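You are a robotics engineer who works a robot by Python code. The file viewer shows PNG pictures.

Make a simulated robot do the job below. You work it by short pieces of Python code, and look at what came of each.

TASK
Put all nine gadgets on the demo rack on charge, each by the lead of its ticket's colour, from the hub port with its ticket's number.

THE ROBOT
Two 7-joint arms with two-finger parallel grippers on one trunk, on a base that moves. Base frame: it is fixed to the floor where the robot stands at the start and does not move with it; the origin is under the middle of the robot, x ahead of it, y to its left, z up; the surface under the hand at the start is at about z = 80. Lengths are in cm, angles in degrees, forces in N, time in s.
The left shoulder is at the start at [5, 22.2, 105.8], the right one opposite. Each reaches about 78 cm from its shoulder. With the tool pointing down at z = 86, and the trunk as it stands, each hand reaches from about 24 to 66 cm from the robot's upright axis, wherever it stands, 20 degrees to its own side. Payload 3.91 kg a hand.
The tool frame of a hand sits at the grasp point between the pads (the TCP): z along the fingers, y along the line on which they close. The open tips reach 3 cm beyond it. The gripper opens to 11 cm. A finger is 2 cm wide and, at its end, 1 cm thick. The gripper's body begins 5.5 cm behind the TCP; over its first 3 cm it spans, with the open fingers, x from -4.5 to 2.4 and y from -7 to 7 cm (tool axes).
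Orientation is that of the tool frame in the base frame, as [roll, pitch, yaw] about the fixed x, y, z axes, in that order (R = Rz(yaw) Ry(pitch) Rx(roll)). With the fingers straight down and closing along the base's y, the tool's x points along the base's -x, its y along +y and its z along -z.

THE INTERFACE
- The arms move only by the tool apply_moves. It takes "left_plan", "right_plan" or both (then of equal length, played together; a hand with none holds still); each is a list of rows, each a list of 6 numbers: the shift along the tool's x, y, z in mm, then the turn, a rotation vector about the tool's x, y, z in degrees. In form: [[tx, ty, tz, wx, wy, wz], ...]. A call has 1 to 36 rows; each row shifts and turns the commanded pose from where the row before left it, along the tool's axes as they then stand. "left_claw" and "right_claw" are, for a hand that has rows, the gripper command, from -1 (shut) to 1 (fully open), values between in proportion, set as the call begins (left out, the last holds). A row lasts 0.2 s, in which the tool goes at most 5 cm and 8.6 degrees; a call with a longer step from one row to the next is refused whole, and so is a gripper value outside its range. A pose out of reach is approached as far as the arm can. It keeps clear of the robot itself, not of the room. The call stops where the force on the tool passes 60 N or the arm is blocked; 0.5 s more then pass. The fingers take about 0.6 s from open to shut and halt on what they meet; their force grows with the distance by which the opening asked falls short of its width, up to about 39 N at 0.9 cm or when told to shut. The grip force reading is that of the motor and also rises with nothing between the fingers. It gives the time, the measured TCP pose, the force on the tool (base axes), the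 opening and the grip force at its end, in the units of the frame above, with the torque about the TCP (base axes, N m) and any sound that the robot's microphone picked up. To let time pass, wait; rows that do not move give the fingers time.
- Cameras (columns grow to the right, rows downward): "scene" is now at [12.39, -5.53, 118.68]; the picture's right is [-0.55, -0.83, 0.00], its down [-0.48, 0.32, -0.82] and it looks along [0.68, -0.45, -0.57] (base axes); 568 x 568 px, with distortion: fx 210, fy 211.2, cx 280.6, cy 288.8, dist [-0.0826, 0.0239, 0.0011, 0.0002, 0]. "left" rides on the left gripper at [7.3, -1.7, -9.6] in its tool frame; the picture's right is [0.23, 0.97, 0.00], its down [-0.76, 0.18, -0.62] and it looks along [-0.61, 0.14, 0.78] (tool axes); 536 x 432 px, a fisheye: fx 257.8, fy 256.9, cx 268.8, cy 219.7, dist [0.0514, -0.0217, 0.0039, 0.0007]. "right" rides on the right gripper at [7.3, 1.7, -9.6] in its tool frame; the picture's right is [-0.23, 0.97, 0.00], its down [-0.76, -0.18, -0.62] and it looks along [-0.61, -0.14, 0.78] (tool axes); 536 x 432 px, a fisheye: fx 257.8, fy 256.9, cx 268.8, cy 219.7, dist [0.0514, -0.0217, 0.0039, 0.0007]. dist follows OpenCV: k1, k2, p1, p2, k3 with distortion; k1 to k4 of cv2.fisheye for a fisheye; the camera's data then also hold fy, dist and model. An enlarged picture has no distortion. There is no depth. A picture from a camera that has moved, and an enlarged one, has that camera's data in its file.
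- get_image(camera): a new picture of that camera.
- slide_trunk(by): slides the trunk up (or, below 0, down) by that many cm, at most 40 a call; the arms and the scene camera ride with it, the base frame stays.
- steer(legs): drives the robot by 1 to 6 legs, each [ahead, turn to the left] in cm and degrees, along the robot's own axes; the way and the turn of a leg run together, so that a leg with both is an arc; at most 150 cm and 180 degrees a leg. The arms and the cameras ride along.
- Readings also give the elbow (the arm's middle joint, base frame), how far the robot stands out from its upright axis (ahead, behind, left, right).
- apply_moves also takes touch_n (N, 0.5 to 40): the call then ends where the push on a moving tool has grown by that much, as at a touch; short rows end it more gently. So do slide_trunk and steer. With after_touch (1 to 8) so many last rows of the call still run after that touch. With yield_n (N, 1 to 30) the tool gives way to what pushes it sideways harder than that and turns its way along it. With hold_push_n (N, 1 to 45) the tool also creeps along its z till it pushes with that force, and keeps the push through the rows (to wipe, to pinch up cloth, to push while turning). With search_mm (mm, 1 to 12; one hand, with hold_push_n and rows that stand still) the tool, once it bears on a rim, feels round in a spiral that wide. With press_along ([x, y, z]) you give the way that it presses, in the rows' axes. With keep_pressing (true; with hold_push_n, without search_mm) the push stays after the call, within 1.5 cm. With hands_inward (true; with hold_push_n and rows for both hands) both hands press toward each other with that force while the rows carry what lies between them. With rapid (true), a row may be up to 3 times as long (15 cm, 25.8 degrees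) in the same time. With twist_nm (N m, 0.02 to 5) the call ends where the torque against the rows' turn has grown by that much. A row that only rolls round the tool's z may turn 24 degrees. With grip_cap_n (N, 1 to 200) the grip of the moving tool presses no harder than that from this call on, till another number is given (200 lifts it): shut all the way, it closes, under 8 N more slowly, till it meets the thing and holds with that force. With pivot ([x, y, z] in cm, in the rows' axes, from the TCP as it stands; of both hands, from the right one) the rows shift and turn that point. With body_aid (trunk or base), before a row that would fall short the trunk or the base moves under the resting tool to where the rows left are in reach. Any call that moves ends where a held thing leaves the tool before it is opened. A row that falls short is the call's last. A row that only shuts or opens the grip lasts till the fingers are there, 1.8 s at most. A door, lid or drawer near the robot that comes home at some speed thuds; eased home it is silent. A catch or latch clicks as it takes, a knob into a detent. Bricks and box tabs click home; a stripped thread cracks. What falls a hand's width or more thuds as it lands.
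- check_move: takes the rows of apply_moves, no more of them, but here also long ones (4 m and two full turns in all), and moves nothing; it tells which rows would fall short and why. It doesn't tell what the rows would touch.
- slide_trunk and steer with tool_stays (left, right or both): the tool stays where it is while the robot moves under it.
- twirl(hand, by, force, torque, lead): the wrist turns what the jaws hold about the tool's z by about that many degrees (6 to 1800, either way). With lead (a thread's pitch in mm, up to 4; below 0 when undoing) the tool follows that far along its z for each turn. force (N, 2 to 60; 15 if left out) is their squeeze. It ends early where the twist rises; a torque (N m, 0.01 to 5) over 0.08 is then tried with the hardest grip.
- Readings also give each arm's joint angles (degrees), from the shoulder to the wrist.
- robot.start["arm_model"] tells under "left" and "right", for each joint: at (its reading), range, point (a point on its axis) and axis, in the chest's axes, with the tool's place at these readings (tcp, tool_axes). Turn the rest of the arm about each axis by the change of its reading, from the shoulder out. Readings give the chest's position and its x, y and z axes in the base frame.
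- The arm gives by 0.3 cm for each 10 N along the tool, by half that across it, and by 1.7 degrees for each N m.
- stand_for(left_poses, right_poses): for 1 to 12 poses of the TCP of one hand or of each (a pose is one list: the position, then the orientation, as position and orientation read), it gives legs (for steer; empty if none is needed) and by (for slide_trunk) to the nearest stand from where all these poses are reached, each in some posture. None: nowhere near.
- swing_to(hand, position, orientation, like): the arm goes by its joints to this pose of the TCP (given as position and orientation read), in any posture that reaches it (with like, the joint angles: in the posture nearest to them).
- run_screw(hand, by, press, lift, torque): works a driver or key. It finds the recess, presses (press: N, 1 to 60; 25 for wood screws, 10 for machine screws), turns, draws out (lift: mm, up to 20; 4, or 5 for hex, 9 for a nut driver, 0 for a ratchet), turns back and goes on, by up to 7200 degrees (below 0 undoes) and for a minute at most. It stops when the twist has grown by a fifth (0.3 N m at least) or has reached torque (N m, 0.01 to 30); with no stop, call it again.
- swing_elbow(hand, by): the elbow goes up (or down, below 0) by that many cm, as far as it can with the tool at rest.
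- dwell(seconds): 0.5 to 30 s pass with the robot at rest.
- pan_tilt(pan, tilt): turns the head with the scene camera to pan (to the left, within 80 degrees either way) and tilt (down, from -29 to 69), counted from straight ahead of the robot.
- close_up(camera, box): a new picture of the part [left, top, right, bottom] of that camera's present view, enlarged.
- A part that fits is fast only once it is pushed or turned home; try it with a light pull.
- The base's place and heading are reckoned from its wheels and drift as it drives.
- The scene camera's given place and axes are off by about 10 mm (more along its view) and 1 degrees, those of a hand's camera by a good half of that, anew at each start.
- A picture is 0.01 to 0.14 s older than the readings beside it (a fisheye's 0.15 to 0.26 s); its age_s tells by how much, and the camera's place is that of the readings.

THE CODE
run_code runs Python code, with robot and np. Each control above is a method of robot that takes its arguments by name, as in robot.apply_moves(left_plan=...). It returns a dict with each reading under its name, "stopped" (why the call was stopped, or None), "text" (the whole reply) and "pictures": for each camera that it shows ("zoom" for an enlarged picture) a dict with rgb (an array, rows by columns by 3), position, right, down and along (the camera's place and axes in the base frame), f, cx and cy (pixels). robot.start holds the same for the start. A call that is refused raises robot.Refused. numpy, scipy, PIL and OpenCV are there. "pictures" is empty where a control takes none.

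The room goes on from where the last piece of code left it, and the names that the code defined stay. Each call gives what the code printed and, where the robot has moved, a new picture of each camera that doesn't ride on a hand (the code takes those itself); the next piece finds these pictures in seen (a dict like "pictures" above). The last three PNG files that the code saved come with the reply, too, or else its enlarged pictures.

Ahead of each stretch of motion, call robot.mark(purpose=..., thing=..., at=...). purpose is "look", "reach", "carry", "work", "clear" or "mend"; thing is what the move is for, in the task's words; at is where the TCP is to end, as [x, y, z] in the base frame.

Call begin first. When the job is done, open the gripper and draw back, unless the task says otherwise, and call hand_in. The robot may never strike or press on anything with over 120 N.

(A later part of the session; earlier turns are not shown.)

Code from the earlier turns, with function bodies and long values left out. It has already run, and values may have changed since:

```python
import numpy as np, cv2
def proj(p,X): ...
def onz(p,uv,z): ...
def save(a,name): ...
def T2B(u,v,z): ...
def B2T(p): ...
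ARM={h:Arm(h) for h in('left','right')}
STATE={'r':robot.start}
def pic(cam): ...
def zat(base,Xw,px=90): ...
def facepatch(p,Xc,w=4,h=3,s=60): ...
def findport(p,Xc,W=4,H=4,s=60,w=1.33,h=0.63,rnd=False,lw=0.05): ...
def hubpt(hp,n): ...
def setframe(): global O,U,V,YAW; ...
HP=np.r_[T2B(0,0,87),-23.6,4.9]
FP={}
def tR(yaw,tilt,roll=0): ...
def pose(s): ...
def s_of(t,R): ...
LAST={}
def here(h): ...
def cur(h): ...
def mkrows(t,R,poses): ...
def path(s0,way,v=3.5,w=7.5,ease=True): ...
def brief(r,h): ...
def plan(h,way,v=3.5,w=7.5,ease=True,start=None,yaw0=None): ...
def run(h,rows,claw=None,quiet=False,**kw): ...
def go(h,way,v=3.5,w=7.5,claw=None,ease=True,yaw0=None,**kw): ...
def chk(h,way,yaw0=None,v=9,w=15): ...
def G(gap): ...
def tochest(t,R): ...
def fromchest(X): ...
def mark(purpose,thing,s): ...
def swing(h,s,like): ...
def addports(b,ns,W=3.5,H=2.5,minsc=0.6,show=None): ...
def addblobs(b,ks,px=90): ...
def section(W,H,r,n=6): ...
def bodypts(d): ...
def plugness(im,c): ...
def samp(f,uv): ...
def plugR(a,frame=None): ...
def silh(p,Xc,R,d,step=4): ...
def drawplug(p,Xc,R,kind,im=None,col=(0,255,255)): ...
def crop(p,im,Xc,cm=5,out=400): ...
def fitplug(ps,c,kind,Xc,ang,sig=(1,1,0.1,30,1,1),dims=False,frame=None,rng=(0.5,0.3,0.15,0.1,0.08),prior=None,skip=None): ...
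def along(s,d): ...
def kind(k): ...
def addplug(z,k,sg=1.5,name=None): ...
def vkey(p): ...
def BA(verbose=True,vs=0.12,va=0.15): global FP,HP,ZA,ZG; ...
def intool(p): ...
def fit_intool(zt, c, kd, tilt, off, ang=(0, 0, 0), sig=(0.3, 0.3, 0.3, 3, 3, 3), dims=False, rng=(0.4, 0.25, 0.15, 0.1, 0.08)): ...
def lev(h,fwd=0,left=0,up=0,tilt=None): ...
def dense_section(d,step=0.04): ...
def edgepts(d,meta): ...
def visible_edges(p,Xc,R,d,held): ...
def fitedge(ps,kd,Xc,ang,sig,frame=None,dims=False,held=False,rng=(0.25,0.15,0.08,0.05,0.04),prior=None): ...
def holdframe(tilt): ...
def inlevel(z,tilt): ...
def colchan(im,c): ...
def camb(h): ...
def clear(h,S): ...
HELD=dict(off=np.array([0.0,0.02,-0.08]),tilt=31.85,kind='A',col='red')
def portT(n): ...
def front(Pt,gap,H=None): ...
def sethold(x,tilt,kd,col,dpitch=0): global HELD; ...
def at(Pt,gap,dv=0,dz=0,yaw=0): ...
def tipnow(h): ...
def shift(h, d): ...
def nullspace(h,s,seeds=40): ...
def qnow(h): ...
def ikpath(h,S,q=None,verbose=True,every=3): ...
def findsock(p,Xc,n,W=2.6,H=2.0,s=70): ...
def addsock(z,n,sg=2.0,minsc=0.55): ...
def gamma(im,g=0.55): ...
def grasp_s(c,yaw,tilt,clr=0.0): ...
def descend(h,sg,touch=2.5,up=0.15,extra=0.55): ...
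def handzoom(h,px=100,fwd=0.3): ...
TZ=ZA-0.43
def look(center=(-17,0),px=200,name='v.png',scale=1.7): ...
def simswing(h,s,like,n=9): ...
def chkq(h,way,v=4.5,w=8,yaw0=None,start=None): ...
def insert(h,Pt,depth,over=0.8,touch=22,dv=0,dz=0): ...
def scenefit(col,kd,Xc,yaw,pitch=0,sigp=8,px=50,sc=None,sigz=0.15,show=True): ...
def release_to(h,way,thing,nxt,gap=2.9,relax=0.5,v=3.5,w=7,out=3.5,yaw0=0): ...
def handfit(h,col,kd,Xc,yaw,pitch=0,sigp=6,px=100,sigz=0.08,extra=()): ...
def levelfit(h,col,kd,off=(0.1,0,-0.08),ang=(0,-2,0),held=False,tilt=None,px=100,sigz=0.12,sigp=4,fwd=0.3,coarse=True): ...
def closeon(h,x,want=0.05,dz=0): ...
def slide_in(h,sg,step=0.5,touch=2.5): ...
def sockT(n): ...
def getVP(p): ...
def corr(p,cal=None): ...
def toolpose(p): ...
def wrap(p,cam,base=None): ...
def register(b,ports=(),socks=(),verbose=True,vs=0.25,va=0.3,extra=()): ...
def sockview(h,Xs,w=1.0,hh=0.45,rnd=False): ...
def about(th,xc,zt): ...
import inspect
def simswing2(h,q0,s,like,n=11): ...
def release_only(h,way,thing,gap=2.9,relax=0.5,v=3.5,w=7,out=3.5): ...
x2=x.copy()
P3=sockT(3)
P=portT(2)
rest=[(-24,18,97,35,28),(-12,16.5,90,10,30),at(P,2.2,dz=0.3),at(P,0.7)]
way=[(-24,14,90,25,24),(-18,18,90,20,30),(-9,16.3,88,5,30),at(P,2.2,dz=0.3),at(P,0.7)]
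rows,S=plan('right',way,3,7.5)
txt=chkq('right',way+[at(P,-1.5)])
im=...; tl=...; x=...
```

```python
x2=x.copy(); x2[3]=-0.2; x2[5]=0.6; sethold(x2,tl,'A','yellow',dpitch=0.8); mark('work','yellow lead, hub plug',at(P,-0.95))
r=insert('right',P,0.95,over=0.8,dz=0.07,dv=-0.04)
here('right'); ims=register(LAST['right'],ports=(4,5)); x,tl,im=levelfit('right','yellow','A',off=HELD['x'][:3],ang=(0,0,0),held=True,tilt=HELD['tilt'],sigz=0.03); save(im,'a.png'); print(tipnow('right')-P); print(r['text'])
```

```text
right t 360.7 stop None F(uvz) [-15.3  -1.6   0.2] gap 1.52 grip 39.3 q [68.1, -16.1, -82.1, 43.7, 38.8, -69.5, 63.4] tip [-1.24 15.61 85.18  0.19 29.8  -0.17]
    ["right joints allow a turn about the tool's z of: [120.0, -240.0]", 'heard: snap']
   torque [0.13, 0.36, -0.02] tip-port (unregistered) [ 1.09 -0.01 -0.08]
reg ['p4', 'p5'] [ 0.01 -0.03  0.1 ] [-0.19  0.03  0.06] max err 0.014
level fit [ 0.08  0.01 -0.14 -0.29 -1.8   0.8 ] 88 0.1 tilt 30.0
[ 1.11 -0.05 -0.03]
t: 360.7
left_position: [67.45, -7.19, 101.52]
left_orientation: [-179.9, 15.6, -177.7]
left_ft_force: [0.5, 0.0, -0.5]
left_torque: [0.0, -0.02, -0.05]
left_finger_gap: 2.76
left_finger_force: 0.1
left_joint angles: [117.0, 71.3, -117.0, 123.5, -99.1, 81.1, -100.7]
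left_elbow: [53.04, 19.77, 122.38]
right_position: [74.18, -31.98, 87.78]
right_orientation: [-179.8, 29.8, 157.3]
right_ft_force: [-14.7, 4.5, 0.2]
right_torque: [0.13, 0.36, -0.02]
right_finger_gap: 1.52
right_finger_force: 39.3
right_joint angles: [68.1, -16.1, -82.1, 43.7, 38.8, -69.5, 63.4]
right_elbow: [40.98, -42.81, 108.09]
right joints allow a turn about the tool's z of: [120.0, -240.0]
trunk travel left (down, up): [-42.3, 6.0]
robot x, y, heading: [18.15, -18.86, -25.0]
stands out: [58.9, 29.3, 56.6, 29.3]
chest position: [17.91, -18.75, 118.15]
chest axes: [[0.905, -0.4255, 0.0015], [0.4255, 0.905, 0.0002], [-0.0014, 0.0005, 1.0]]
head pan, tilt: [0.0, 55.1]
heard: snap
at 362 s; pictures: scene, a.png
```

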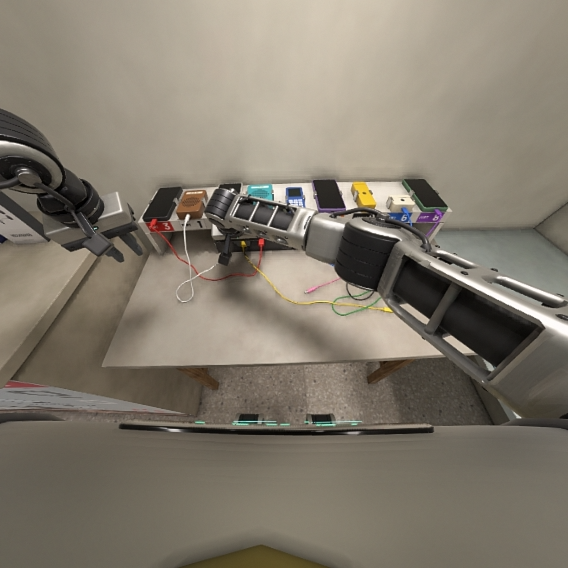

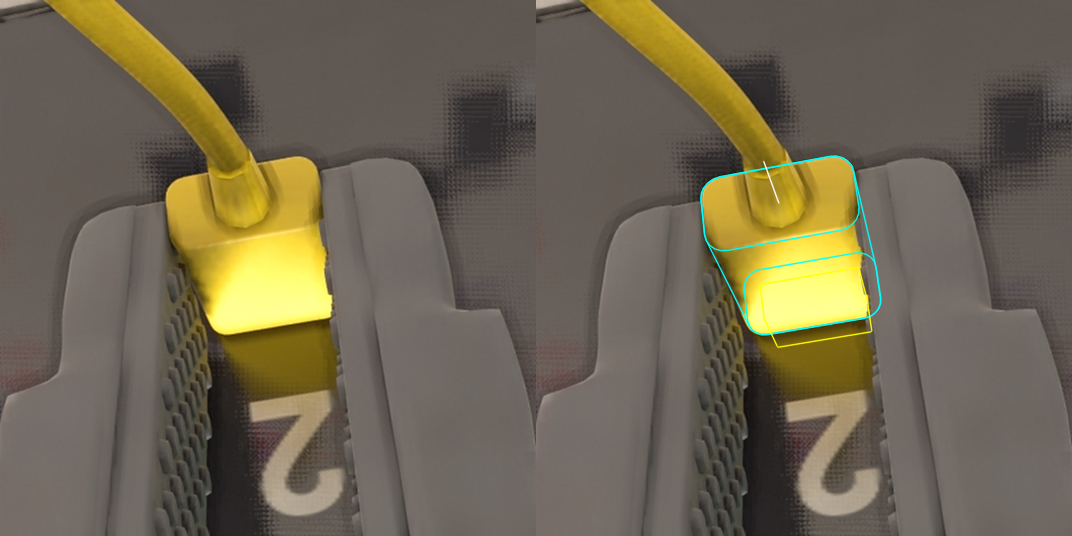

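```python
way=[(-10,11,92,0,26),(-17,-8,95,-20,16),(-18,-26,95,-45,10),(-16.5,-32,92,-53,10)]
s0=cur('right'); S=path(s0,[along(s0,-3.5)]+way,4,7); ikpath('right',S)
r=release_to('right',way,'yellow lead, hub plug','green lead, gadget plug',gap=2.6,relax=0.55,v=4)
here('right'); save(LAST['right']['rgb'],'a.png'); sc=pic('scene'); z=zat(sc,T2B(-16,-22,81),110); save(cv2.resize(gamma(z['rgb'],0.85),None,fx=1.8,fy=1.8,interpolation=cv2.INTER_CUBIC),'v.png')
```

```text
[-2. 16. 87.  0. 30.] [ 70. -14. -82.  50.  40. -73.  65.] e0.0 elb [-28.  -9. 109.] wr [-13.  16. 106.]
  [-10.  11.  92.  -0.  26.] [ 76.   3. -86.  86.  51. -88.  80.] e0.0 elb [-27. -17. 111.] wr [-20.  11. 112.]
  [-15.   0.  94. -10.  20.] [ 87.  22. -93. 108.  67. -88.  95.] e0.0 elb [-28. -27. 117.] wr [-23.   1. 115.]
  [-17. -12.  95. -25.  14.] [ 92.  43. -97. 117.  75. -87.  98.] e0.0 elb [-33. -36. 119.] wr [-22.  -9. 116.]
  [-18. -24.  95. -42.  10.] [ 91.  61. -94. 115.  79. -87.  94.] e0.0 elb [-40. -42. 118.] wr [-21. -21. 117.]
  [-16. -32.  92. -53.  10.] [ 83.  67. -91. 104.  76. -84.  89.] e0.0 elb [-43. -44. 117.] wr [-19. -29. 114.]
body max u -2.5, body/camera min z 92.1, tips min z 86.51
right t 372.1 stop None F(uvz) [-0.   0.1  0.9] gap 2.58 grip 0.1 q [62.8, 65.6, -64.9, 104.8, 68.9, -92.3, 87.3] tip [-16.51 -32.03  91.76 -53.31  10.6    0.  ]
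    ["right joints allow a turn about the tool's z of: [100.0, -260.0]"]
at 373 s; pictures: scene, a.png, v.png
```

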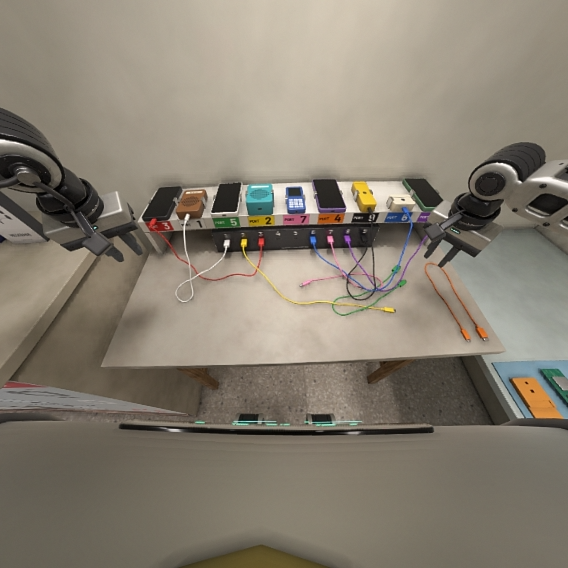

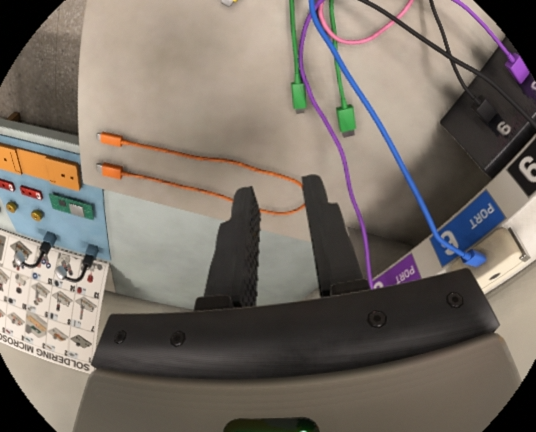

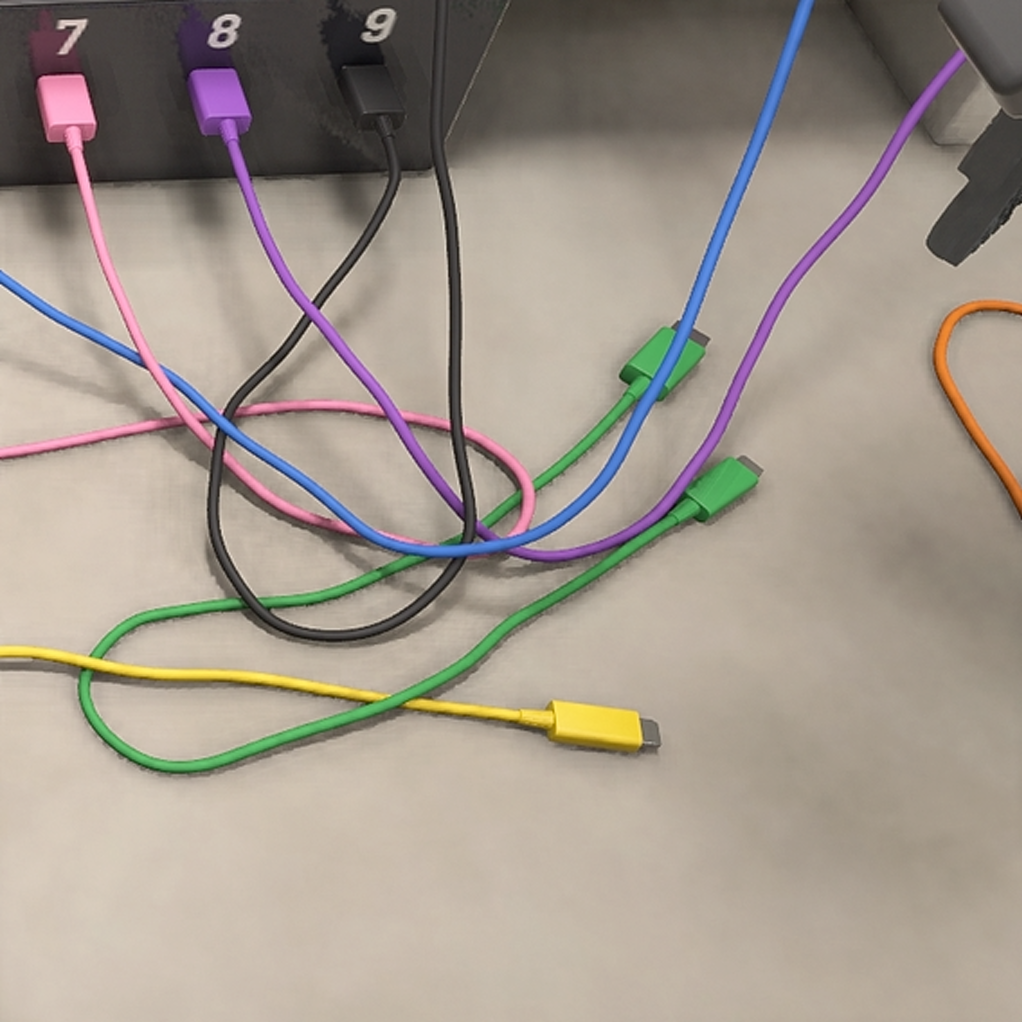

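```python
xgc,im1=scenefit('green','C',onz(z,np.array([720,490])/1.8,TZ+0.34),-58,sc=sc,sigp=2,sigz=0.05)
xga,im2=scenefit('green','A',onz(z,np.array([665,362])/1.8,TZ+0.43),-52,sc=sc,sigp=1,sigz=0.05)
xyc,im3=scenefit('yellow','C',onz(z,np.array([595,725])/1.8,TZ+0.34),-100,sc=sc,sigp=2,sigz=0.05)
save(np.hstack([im1,im2,im3]),'a.png')
zh=zat(LAST['right'],T2B(-13,-28,83),200); save(cv2.resize(zh['rgb'],None,fx=1.5,fy=1.5),'b.png')
def hsvmask(rgb,lo,hi,smin=90):
    h=cv2.cvtColor(np.ascontiguousarray(rgb),cv2.COLOR_RGB2HSV); return ((h[...,0]>=lo)&(h[...,0]<=hi)&(h[...,1]>smin)).astype(np.uint8)
def tri(zs,pts,zh,mask):
    dt=cv2.distanceTransform(mask,cv2.DIST_L2,3)-cv2.distanceTransform(1-mask,cv2.DIST_L2,3); out=[]
    for p in pts:
        best=[]
        for zz in np.arange(80.2,96,0.1):
            X=onz(zs,np.array(p),zz); uv=proj(zh,X)
            if 0<=uv[0]<mask.shape[1]-1 and 0<=uv[1]<mask.shape[0]-1: best.append((dt[int(uv[1]),int(uv[0])],zz,X))
        if best:
            b=max(best,key=lambda a:a[0]); out.append(B2T(b[2])); print(np.round(B2T(b[2]),1),round(float(b[0]),1))
    return out
print('purple'); PU=tri(z,np.array([(500,545),(560,557),(620,540),(670,502),(715,440),(745,370),(790,283),(860,200),(915,115)])/1.8,zh,hsvmask(zh['rgb'],128,148))
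print('blue'); BL=tri(z,np.array([(450,551),(540,530),(600,480),(640,405),(690,310),(740,190),(780,80)])/1.8,zh,hsvmask(zh['rgb'],103,118))
```

```text
green C [-14.85 -29.69  80.4 ] [-57.61  -0.8    1.79] 143 0.25
green A [ -9.69 -29.74  80.48] [-48.03  -0.71   1.27] 178 0.36
yellow C [-23.16 -22.99  80.42] [-100.14   -1.5     3.88] 161 0.41
purple
[-17.1 -21.9  81. ] 5.1
[-17.1 -24.1  80.2] -1.0
[-16.5 -26.1  80.2] -1.0
[-15.1 -28.2  80.2] 2.7
[-14.8 -28.5  82.9] 3.8
[-19.3 -23.4  91.9] 3.8
[-10.6 -31.3  85.3] 3.7
[ -8.4 -33.7  86.6] 3.7
blue
[-17.6 -20.   81.6] 1.4
[-16.6 -23.3  81. ] 6.6
[-17.5 -23.2  84.9] 6.6
[-15.8 -24.5  86.1] 6.1
[-13.9 -25.7  88.1] 6.0
[-11.4 -27.   90.3] 6.0
[ -8.8 -28.4  92. ] 6.4
at 381 s; pictures: a.png, b.png
```

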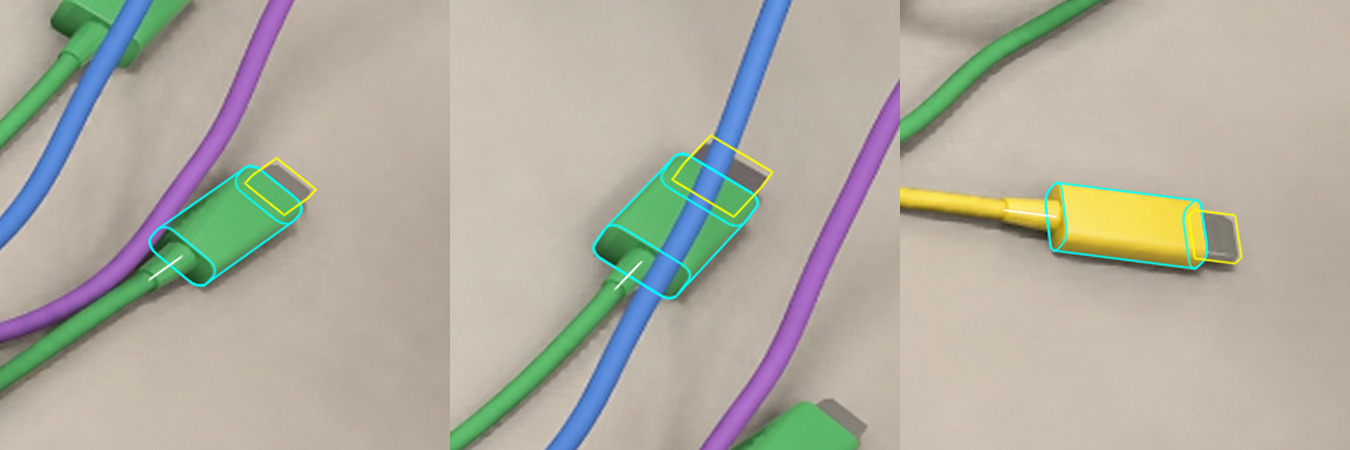

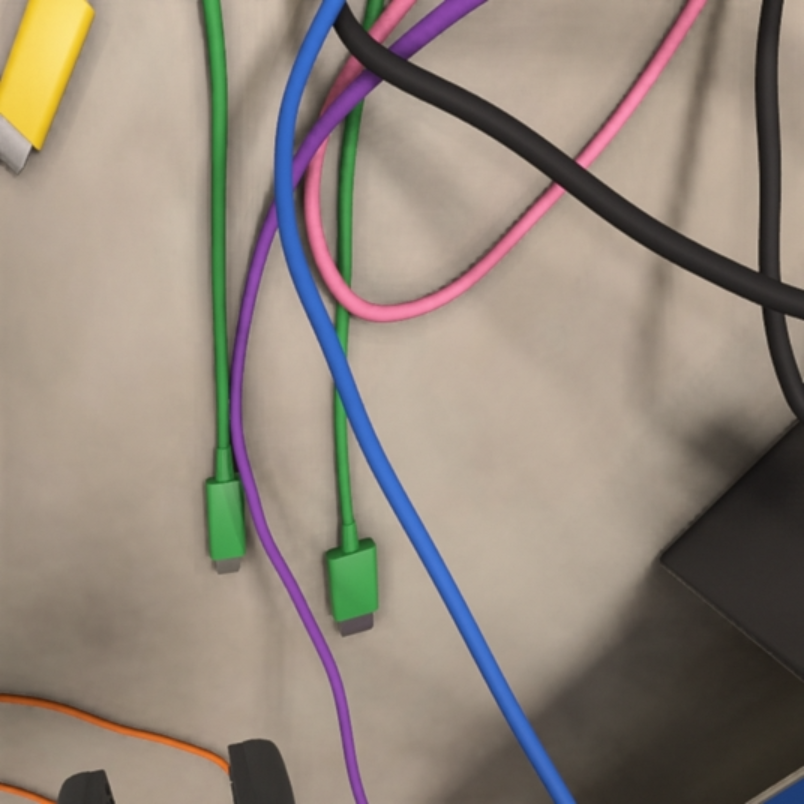

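```python
rb=STATE['r']['robot x, y, heading']; AX=B2T(np.array([rb[0],rb[1],80.])); print(AX,YAW)
def unturn(s,th):
    s=np.array(list(s)+[0]*(6-len(s)),float); a=np.radians(-th); d=s[:2]-AX[:2]
    s[:2]=AX[:2]+[np.cos(a)*d[0]-np.sin(a)*d[1],np.sin(a)*d[0]+np.cos(a)*d[1]]; s[3]-=th; return s
def best(h,s,like):
    q,e=ARM[h].ik(*tochest(*pose(s)),np.array(like,float),qpref=np.array(like,float)); A=ARM[h]; return q.round(),round(float(e),2),'margin',np.minimum(q-A.lo,A.hi-q).min().round()
for th in(10,14,18):
    for tl in(10,18):
        print(th,tl,best('right',unturn((-0.8,P3[1],P3[2],0,tl),th),(75,-5,-85,55,60,-85,70)))
    print('  g4',best('right',unturn((-0.8,9.8,95.5,0,10),th),(75,-5,-85,55,60,-85,70)))
    print('  orangeA',best('right',unturn((-30.8,-44.7,80.6,183,30),th),(60,70,-80,90,110,-90,-140)),best('right',unturn((-30.8,-44.7,80.6,183,30),0),(60,70,-80,90,110,-90,-140)))
```

```text
[-59.43   5.81  80.  ] -22.98884666683089
10 10 (array([ 87., -19., -87.,  20.,  78., -81.,  48.]), 0.25, 'margin', np.float64(4.0))
10 18 (array([ 83., -11., -81.,  40.,  62., -82.,  60.]), 0.0, 'margin', np.float64(12.0))
  g4 (array([ 82.,   7., -77.,  57.,  69., -90.,  56.]), 0.0, 'margin', np.float64(25.0))
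  orangeA (array([  70.,   86., -105.,   89.,   89.,  -85., -168.]), 2.46, 'margin', np.float64(4.0)) (array([  78.,   71., -110.,   83.,   90.,  -87., -168.]), 2.53, 'margin', np.float64(4.0))
14 10 (array([ 83.,  -9., -78.,  34.,  67., -86.,  54.]), 0.0, 'margin', np.float64(14.0))
14 18 (array([ 82.,  -3., -81.,  50.,  62., -84.,  64.]), 0.0, 'margin', np.float64(20.0))
  g4 (array([ 82.,  14., -77.,  64.,  69., -92.,  60.]), 0.0, 'margin', np.float64(23.0))
  orangeA (array([  54.,   92.,  -92.,   91.,   90.,  -82., -168.]), 2.57, 'margin', np.float64(4.0)) (array([  78.,   71., -110.,   83.,   90.,  -87., -168.]), 2.53, 'margin', np.float64(4.0))
18 10 (array([ 82.,  -0., -78.,  45.,  67., -88.,  60.]), 0.0, 'margin', np.float64(23.0))
18 18 (array([ 82.,   4., -81.,  57.,  61., -86.,  68.]), 0.0, 'margin', np.float64(27.0))
  g4 (array([ 81.,  21., -76.,  70.,  69., -92.,  63.]), 0.0, 'margin', np.float64(23.0))
  orangeA (array([  71.,   97., -110.,   93.,   90.,  -80., -168.]), 2.75, 'margin', np.float64(4.0)) (array([  78.,   71., -110.,   83.,   90.,  -87., -168.]), 2.53, 'margin', np.float64(4.0))
at 381 s; pictures: none, as the robot has not moved
```

```python
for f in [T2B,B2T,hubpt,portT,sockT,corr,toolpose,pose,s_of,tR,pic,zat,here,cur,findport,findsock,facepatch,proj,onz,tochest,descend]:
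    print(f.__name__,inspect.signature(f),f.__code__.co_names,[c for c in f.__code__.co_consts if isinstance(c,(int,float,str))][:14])
print(HP); print(FP.keys()); print(sc.keys())
for tl in(35,40): print(tl,best('right',np.array((-0.8,P3[1],P3[2],0,tl,0)),(75,-5,-85,55,60,-85,70)))
```

```text
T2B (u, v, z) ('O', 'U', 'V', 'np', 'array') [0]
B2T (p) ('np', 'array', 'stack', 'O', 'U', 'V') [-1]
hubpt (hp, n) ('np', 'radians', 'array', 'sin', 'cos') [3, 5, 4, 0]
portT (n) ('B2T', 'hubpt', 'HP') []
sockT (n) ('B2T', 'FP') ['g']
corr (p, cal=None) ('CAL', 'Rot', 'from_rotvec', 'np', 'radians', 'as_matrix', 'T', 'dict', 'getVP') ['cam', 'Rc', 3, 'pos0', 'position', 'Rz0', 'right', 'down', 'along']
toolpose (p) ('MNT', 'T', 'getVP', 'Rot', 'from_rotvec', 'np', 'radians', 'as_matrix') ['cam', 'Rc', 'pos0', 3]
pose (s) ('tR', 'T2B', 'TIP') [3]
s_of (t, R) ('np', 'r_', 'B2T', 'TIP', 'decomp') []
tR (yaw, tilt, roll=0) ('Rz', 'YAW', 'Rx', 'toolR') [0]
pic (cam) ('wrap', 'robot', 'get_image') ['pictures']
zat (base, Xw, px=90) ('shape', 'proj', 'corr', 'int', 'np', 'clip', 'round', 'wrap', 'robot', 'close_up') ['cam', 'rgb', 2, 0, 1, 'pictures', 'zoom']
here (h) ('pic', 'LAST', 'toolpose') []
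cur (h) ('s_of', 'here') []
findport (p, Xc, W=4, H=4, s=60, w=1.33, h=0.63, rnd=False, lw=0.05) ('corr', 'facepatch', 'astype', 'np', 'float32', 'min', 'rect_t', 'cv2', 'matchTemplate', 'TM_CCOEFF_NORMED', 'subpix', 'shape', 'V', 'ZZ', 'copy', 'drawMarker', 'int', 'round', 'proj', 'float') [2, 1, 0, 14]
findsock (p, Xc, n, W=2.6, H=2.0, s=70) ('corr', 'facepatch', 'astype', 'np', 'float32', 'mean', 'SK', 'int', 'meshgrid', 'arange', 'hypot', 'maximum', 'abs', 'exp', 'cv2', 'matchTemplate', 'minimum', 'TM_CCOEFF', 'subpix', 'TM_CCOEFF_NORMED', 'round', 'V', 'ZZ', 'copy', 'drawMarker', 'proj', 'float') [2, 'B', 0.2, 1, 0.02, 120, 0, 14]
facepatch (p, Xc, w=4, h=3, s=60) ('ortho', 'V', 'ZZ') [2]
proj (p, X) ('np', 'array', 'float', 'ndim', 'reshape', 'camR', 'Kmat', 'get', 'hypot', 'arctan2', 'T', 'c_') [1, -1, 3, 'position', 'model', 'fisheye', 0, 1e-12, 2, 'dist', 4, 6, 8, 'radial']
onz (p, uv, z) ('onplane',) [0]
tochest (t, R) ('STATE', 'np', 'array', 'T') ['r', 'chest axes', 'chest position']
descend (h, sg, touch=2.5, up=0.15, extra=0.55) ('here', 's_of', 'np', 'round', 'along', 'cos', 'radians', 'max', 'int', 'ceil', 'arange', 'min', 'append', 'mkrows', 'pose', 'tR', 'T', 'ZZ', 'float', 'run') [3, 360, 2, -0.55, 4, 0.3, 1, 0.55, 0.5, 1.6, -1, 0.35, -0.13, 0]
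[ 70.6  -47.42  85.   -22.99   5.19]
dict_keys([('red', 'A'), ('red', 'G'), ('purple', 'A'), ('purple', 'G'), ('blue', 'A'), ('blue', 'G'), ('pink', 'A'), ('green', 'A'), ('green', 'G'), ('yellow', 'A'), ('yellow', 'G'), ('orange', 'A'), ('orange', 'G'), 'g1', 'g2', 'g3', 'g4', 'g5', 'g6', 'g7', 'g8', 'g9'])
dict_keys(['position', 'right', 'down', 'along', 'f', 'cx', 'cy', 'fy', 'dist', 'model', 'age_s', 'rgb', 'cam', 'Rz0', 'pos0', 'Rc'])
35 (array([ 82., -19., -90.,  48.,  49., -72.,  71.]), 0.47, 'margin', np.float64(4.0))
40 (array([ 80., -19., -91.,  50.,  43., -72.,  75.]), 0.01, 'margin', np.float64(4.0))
at 381 s; pictures: none, as the robot has not moved
```

```python
sg=grasp_s(B2T(xgc[:3]),-57.6,15); n=np.array([0.844,0.536,0,0,0,0]); ez=np.array([0,0,1.,0,0,0])
way=[sg-3.2*n+6*ez,sg-2.8*n+2.2*ez,sg-1.5*n+1.3*ez,sg+1.25*ez]
rows,S=plan('right',way,2,6); clear('right',S); txt=chkq('right',way); print(txt,len(rows))
if 'every row' in txt:
    mark('reach','green lead, gadget plug',sg)
    r=go('right',way,2,6,claw=G(2.3))
    here('right'); ims=register(LAST['right'],ports=(),socks=())
    x,im=handfit('right','green','C',xgc[:3],-57.6,0,sigp=2); save(np.hstack([im[:432],LAST['right']['rgb']]),'a.png')
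```

```text
body max u -7.8, body/camera min z 89.2, tips min z 81.31
every row is in reach 8
right t 382.6 stop None F(uvz) [-0.3 -0.4 -0.5] gap 2.28 grip 0.0 q [54.4, 56.5, -71.9, 98.6, 54.4, -82.8, 97.9] tip [-15.12 -29.59  81.7  -57.24  14.8   -0.1 ]
    ["right joints allow a turn about the tool's z of: [80.0, -280.0]"]
reg [] [0. 0. 0.] [0. 0. 0.] max err -1.000
green C [-14.7  -29.78  80.39] [-58.83  -1.29   0.02] 138 0.11
at 383 s; pictures: scene, a.png
```

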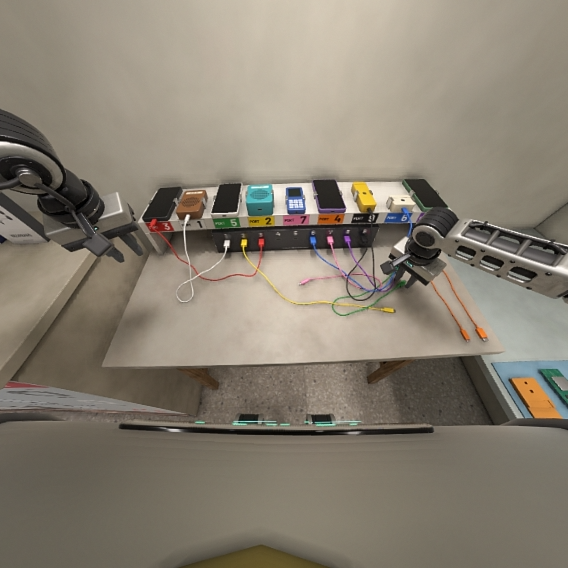

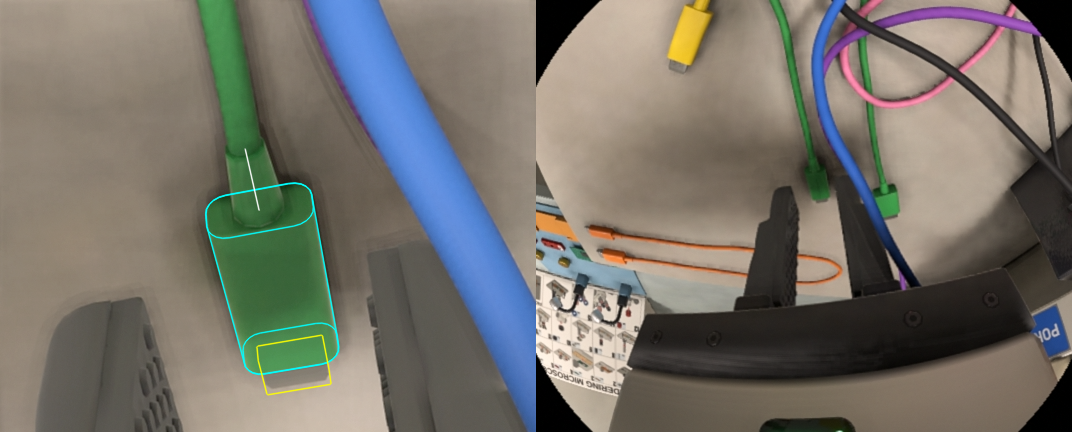

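```python
sg=grasp_s(np.array([-14.72,-29.75,80.4]),-58.7,15)
r=descend('right',sg)
x,tl,im=levelfit('right','green','C',off=(0.1,0,0.05),ang=(0,-1,0),sigp=2); save(np.hstack([im[:432],LAST['right']['rgb']]),'a.png')
if abs(x[0]-0.1)<0.45 and abs(x[1])<0.35 and abs(x[3])<8 and abs(x[2]-0.05)<0.25:
    r=closeon('right',x,want=0.2)
    x,tl,im=levelfit('right','green','C',off=(0.17,0,x[2]-0.03),ang=(0,-1,0),held=True,sigz=0.04,sigp=1.5); save(np.hstack([im[:432],LAST['right']['rgb']]),'b.png')
```

```text
right t 385.4 stop None F(uvz) [-0.3  0.2  0.6] gap 2.28 grip 0.0 q [53.3, 55.6, -71.9, 96.9, 53.3, -81.6, 99.3] tip [-14.7  -29.68  80.76 -59.03  15.1    0.29]
    ["right joints allow a turn about the tool's z of: [150.0, -280.0]", 'a touch in row 7; it went on from row 10']
level fit [-0.06 -0.03 -0.14  0.07 -1.63 -0.7 ] 137 0.1 tilt 15.1
right t 386.1 stop None F(uvz) [-2.  -0.4  5.8] gap 0.01 grip 30.8 q [53.4, 55.7, -71.9, 97.6, 53.3, -82.1, 99.7] tip [-14.99 -29.45  80.92 -59.03  15.1    0.29]
    ["right joints allow a turn about the tool's z of: [140.0, -280.0]"]
numpy/_core/fromnumeric.py:3860: RuntimeWarning: Mean of empty slice.
  return _methods._mean(a, axis=axis, dtype=dtype,
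numpy/_core/_methods.py:144: RuntimeWarning: invalid value encountered in scalar divide
  ret = ret.dtype.type(ret / rcount)
level fit [ 0.17  0.   -0.17  0.   -1.    0.  ] 0 nan tilt 15.1
at 386 s; pictures: scene, a.png, b.png
```

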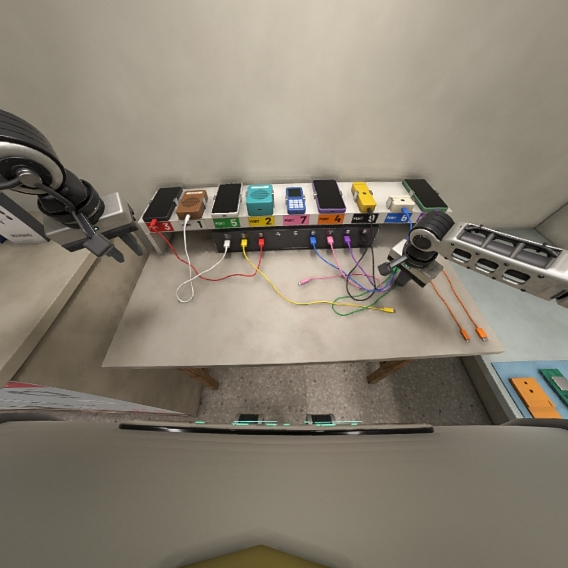

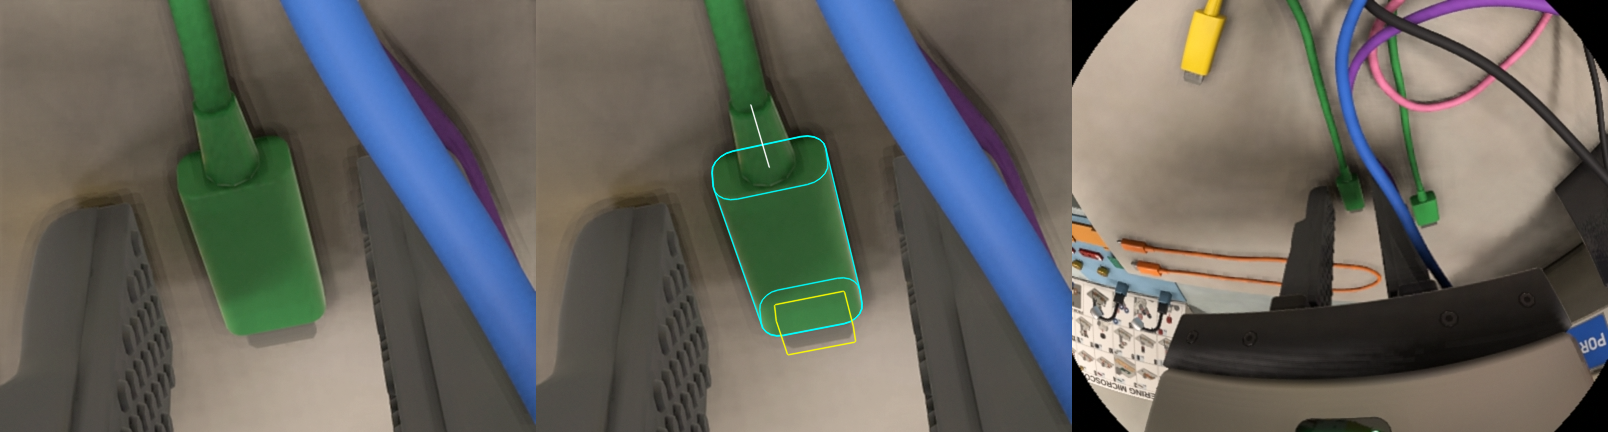

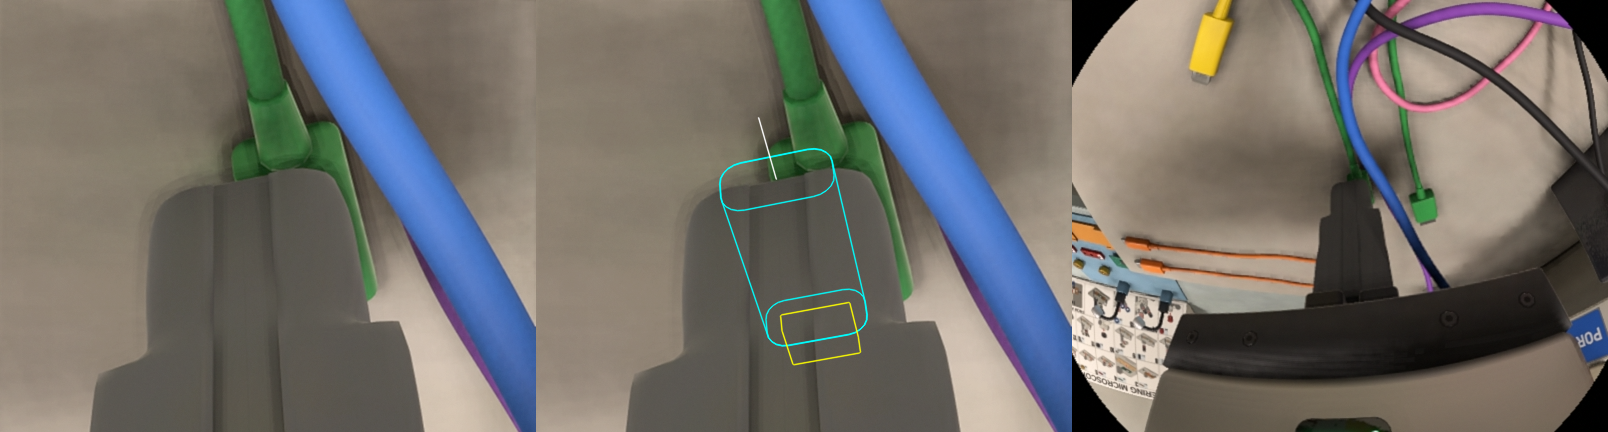

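```python
mark('mend','green lead, gadget plug',sg)
r=run('right',[shift('right',[0,0,0.35]),[0]*6],quiet=True)
r=run('right',[lev('right',0,0.25,0),[0]*6],claw=G(2.4))
x,tl,im=levelfit('right','green','C',off=(0.2,0.15,-0.7),ang=(0,-1,0),sigp=2); save(np.hstack([im[:432],LAST['right']['rgb']]),'a.png')
```

```text
right t 387.5 stop None F(uvz) [0.9 0.2 0.3] gap 2.39 grip 0.0 q [53.6, 55.3, -71.7, 97.5, 53.3, -82.5, 99.7] tip [-14.69 -29.3   81.02 -59.03  15.1    0.29]
    ["right joints allow a turn about the tool's z of: [140.0, -280.0]"]
level fit [ 0.38  0.36 -0.66  2.04 -1.09 -0.41] 138 0.11 tilt 15.2
at 388 s; pictures: scene, a.png
```

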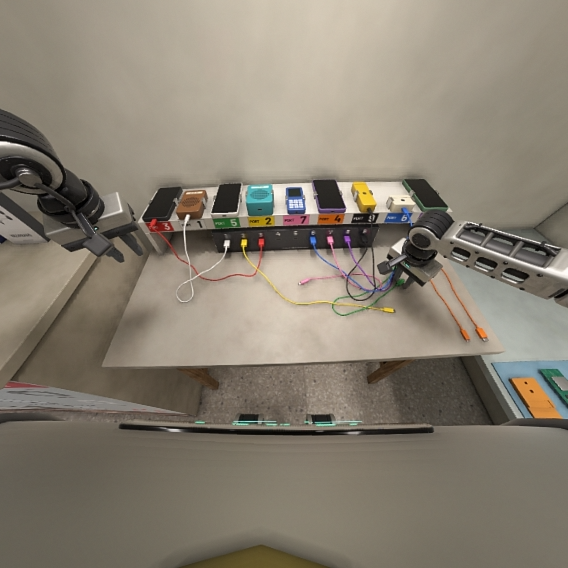

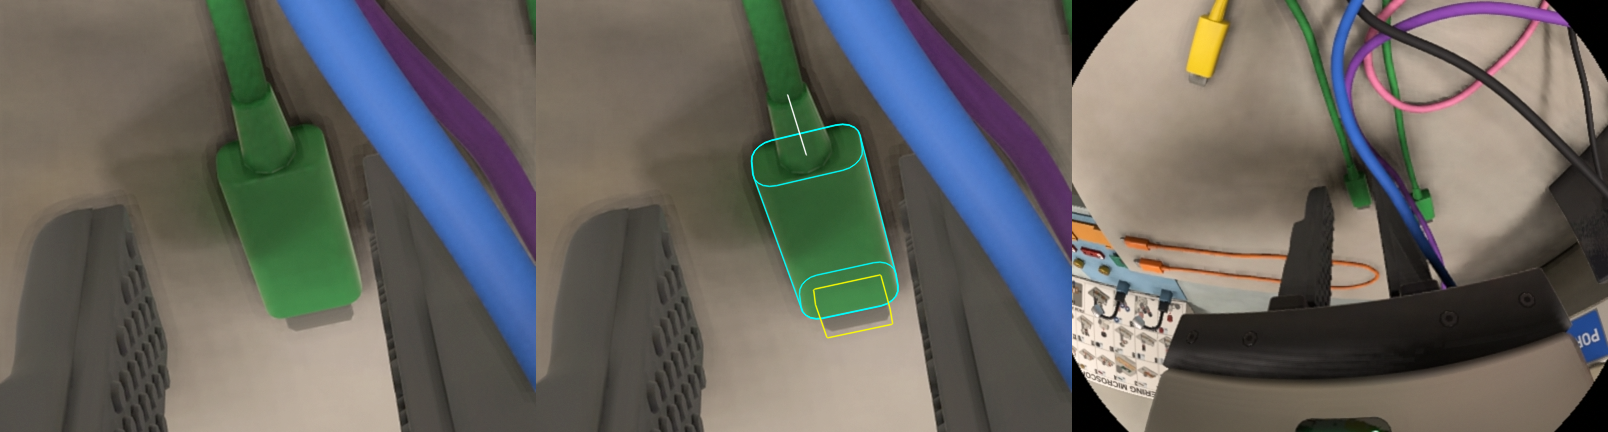

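```python
rows=[lev('right',0.18,0.36,-0.05)[:5]+[-2.0]]+[lev('right',0,0,-0.22)]*3+[[0]*6]
r=run('right',rows,touch_n=5)
x,tl,im=levelfit('right','green','C',off=(0.2,0,0.02),ang=(0,-1,0),sigp=2); save(np.hstack([im[:432],LAST['right']['rgb']]),'a.png')
```

```text
right t 388.7 stop None F(uvz) [ 0.6 -0.9  3.7] gap 2.39 grip 0.0 q [53.7, 54.2, -72.0, 95.5, 53.0, -82.0, 97.4] tip [-14.35 -29.29  80.65 -57.34  15.2   -0.48]
    ["right joints allow a turn about the tool's z of: [80.0, -280.0]"]
level fit [ 0.08 -0.08 -0.12  0.19 -1.68  0.15] 135 0.12 tilt 15.1
at 389 s; pictures: scene, a.png
```

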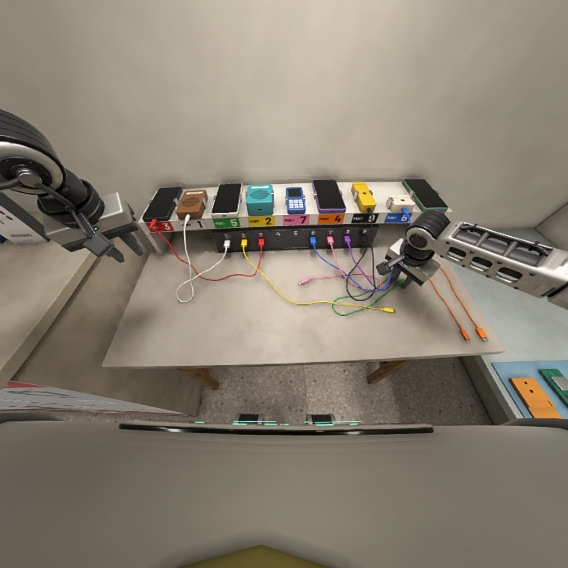

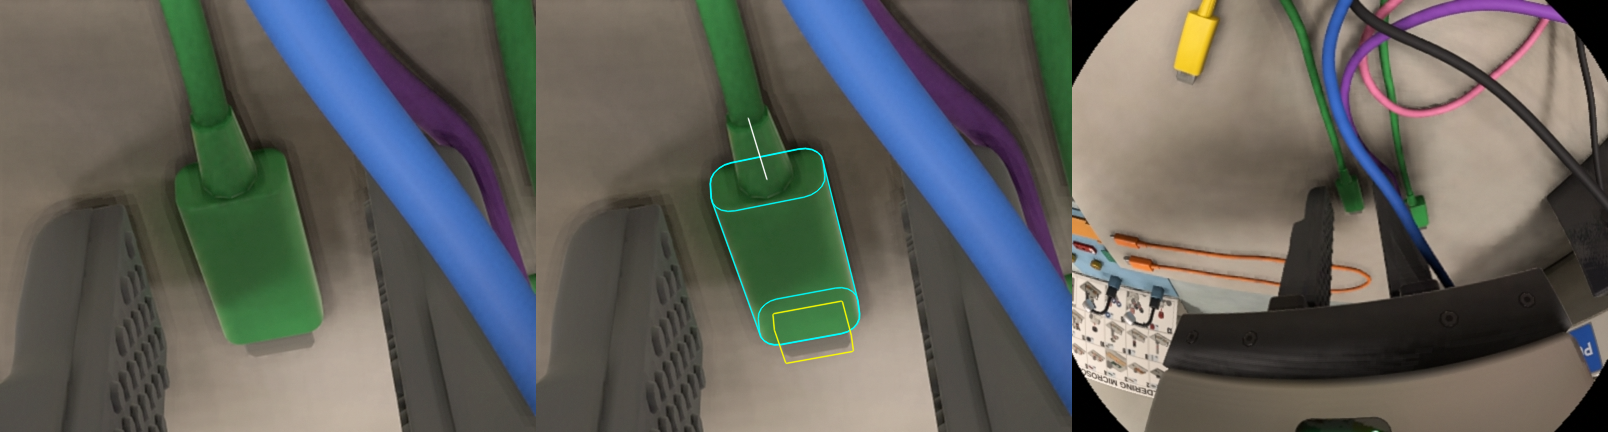

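```python
sc=pic('scene'); zs=zat(sc,T2B(-14,-28.5,82),30); zh=zat(LAST['right'],T2B(-13,-28.5,80.5),110)
save(np.hstack([cv2.resize(gamma(zs['rgb'],0.6),(750,750)),cv2.resize(gamma(zh['rgb'],0.55),(750,750))]),'a.png')
```

```text
at 389 s; pictures: a.png
```

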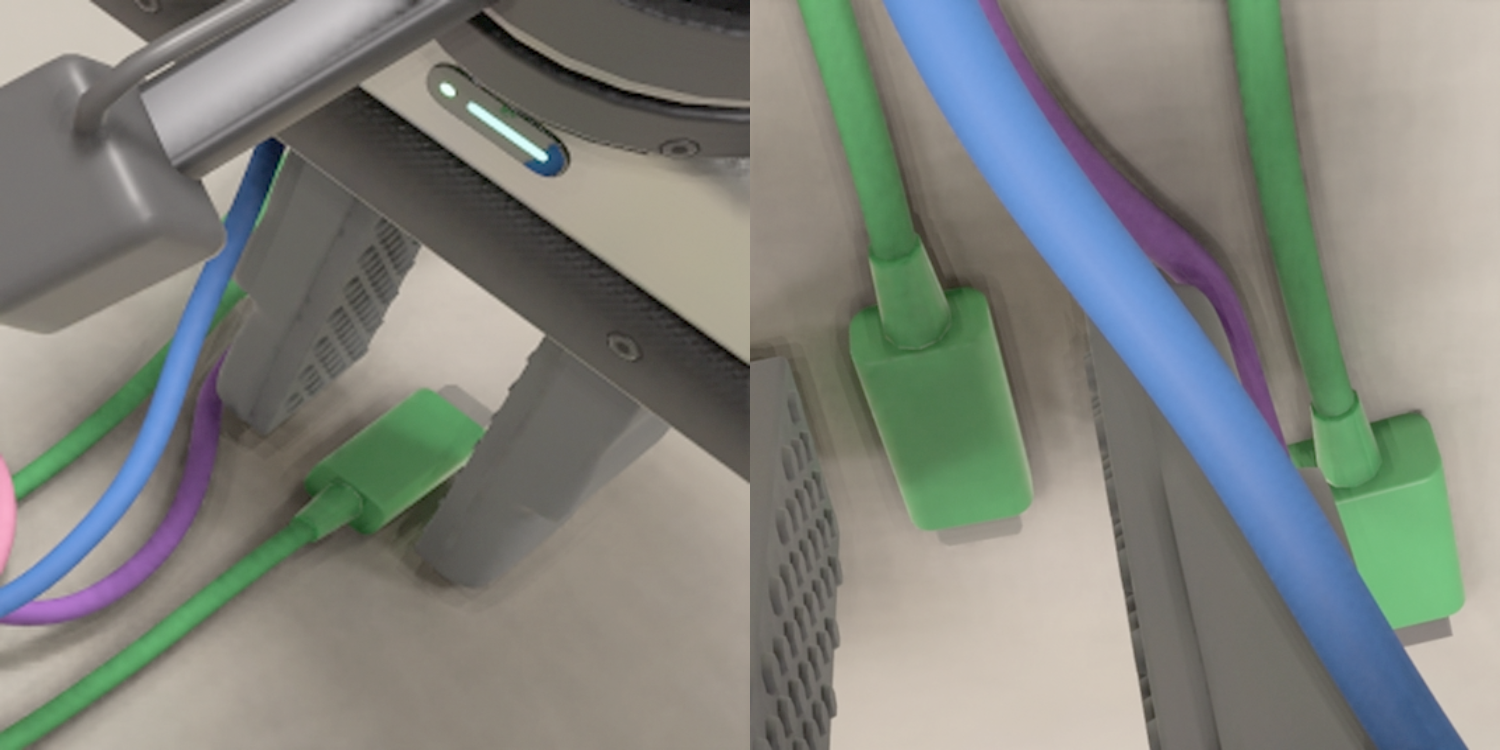

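```python
r=run('right',[lev('right',-0.05,-0.12,0),[0]*6,[0]*6],claw=G(1.65))
x,tl,im=levelfit('right','green','C',off=(0.15,0,0.0),ang=(0,-1,0),sigp=2)
sc=pic('scene'); zs=zat(sc,T2B(-14,-28.5,82),30); save(np.hstack([im,cv2.resize(gamma(zs['rgb'],0.6),(536,536))]),'a.png')
```

```text
right t 389.4 stop None F(uvz) [ 2.2 -2.   3.6] gap 1.73 grip 0.7 q [53.5, 54.5, -72.0, 96.0, 52.8, -81.8, 97.5] tip [-14.39 -29.39  80.52 -57.26  15.4   -0.19]
    ["right joints allow a turn about the tool's z of: [80.0, -280.0]"]
level fit [ 0.13 -0.05 -0.09  0.03 -1.61 -0.08] 138 0.15 tilt 15.3
at 389 s; pictures: scene, a.png
```

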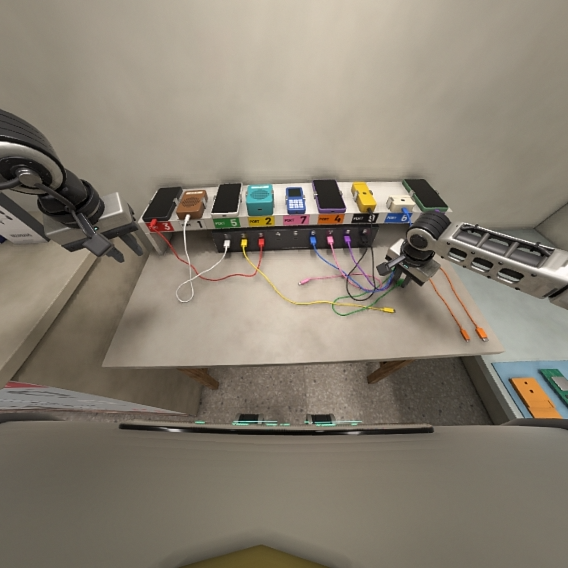

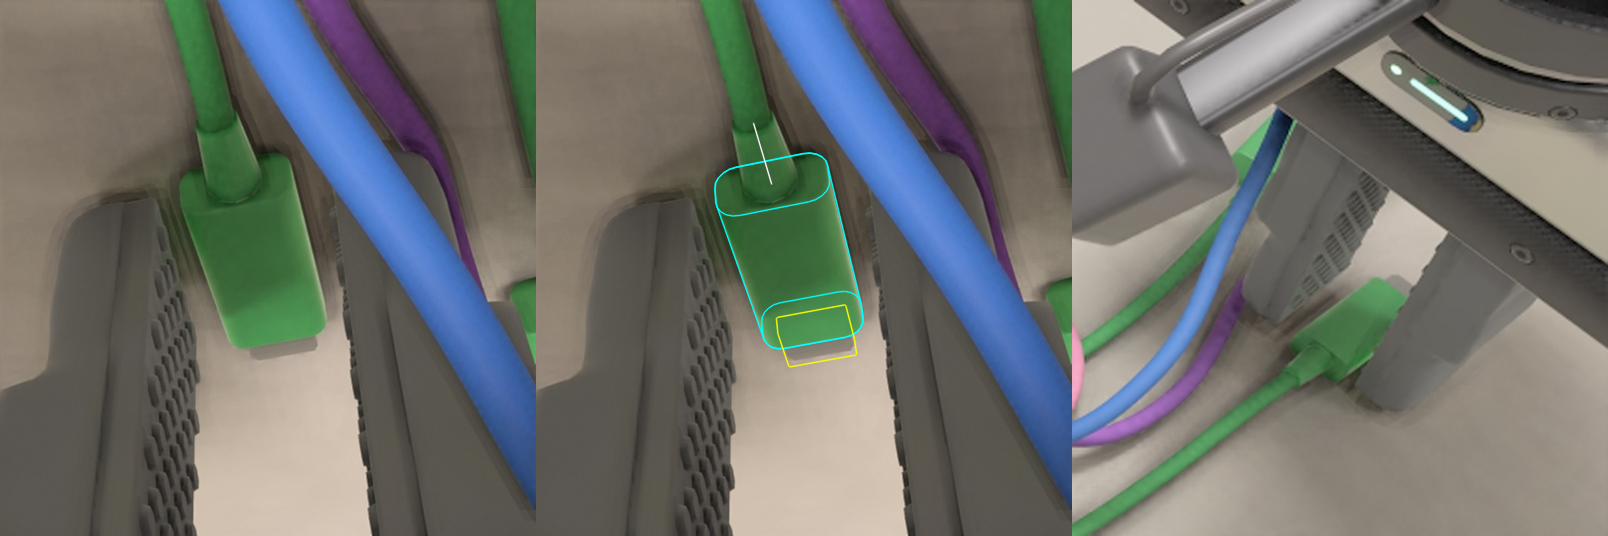

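```python
r=run('right',[lev('right',-0.03,0.03,-0.15),[0]*6])
r=run('right',[[0]*6,[0]*6],claw=-1)
x,tl,im=levelfit('right','green','C',off=(0.15,0,-0.05),ang=(0,-1,0),held=True,sigz=0.06,sigp=2)
sc=pic('scene'); zs=zat(sc,T2B(-14,-28.5,82),30); save(np.hstack([im,cv2.resize(gamma(zs['rgb'],0.6),(536,536))]),'a.png')
```

```text
right t 389.9 stop None F(uvz) [ 0.  -0.3  5.6] gap 1.72 grip 0.2 q [53.5, 54.4, -72.0, 95.8, 52.8, -81.7, 97.4] tip [-14.37 -29.4   80.5  -57.26  15.4   -0.19]
    ["right joints allow a turn about the tool's z of: [80.0, -280.0]"]
right t 390.7 stop None F(uvz) [1.2 0.2 6.1] gap 1.06 grip 39.2 q [53.5, 54.3, -71.9, 95.7, 52.9, -81.7, 97.4] tip [-14.23 -29.32  80.5  -57.14  15.2   -0.1 ]
    ["right joints allow a turn about the tool's z of: [80.0, -280.0]"]
level fit [ 0.18 -0.02 -0.05  0.22 -1.48  0.41] 41 0.49 tilt 15.1
at 391 s; pictures: scene, a.png
```

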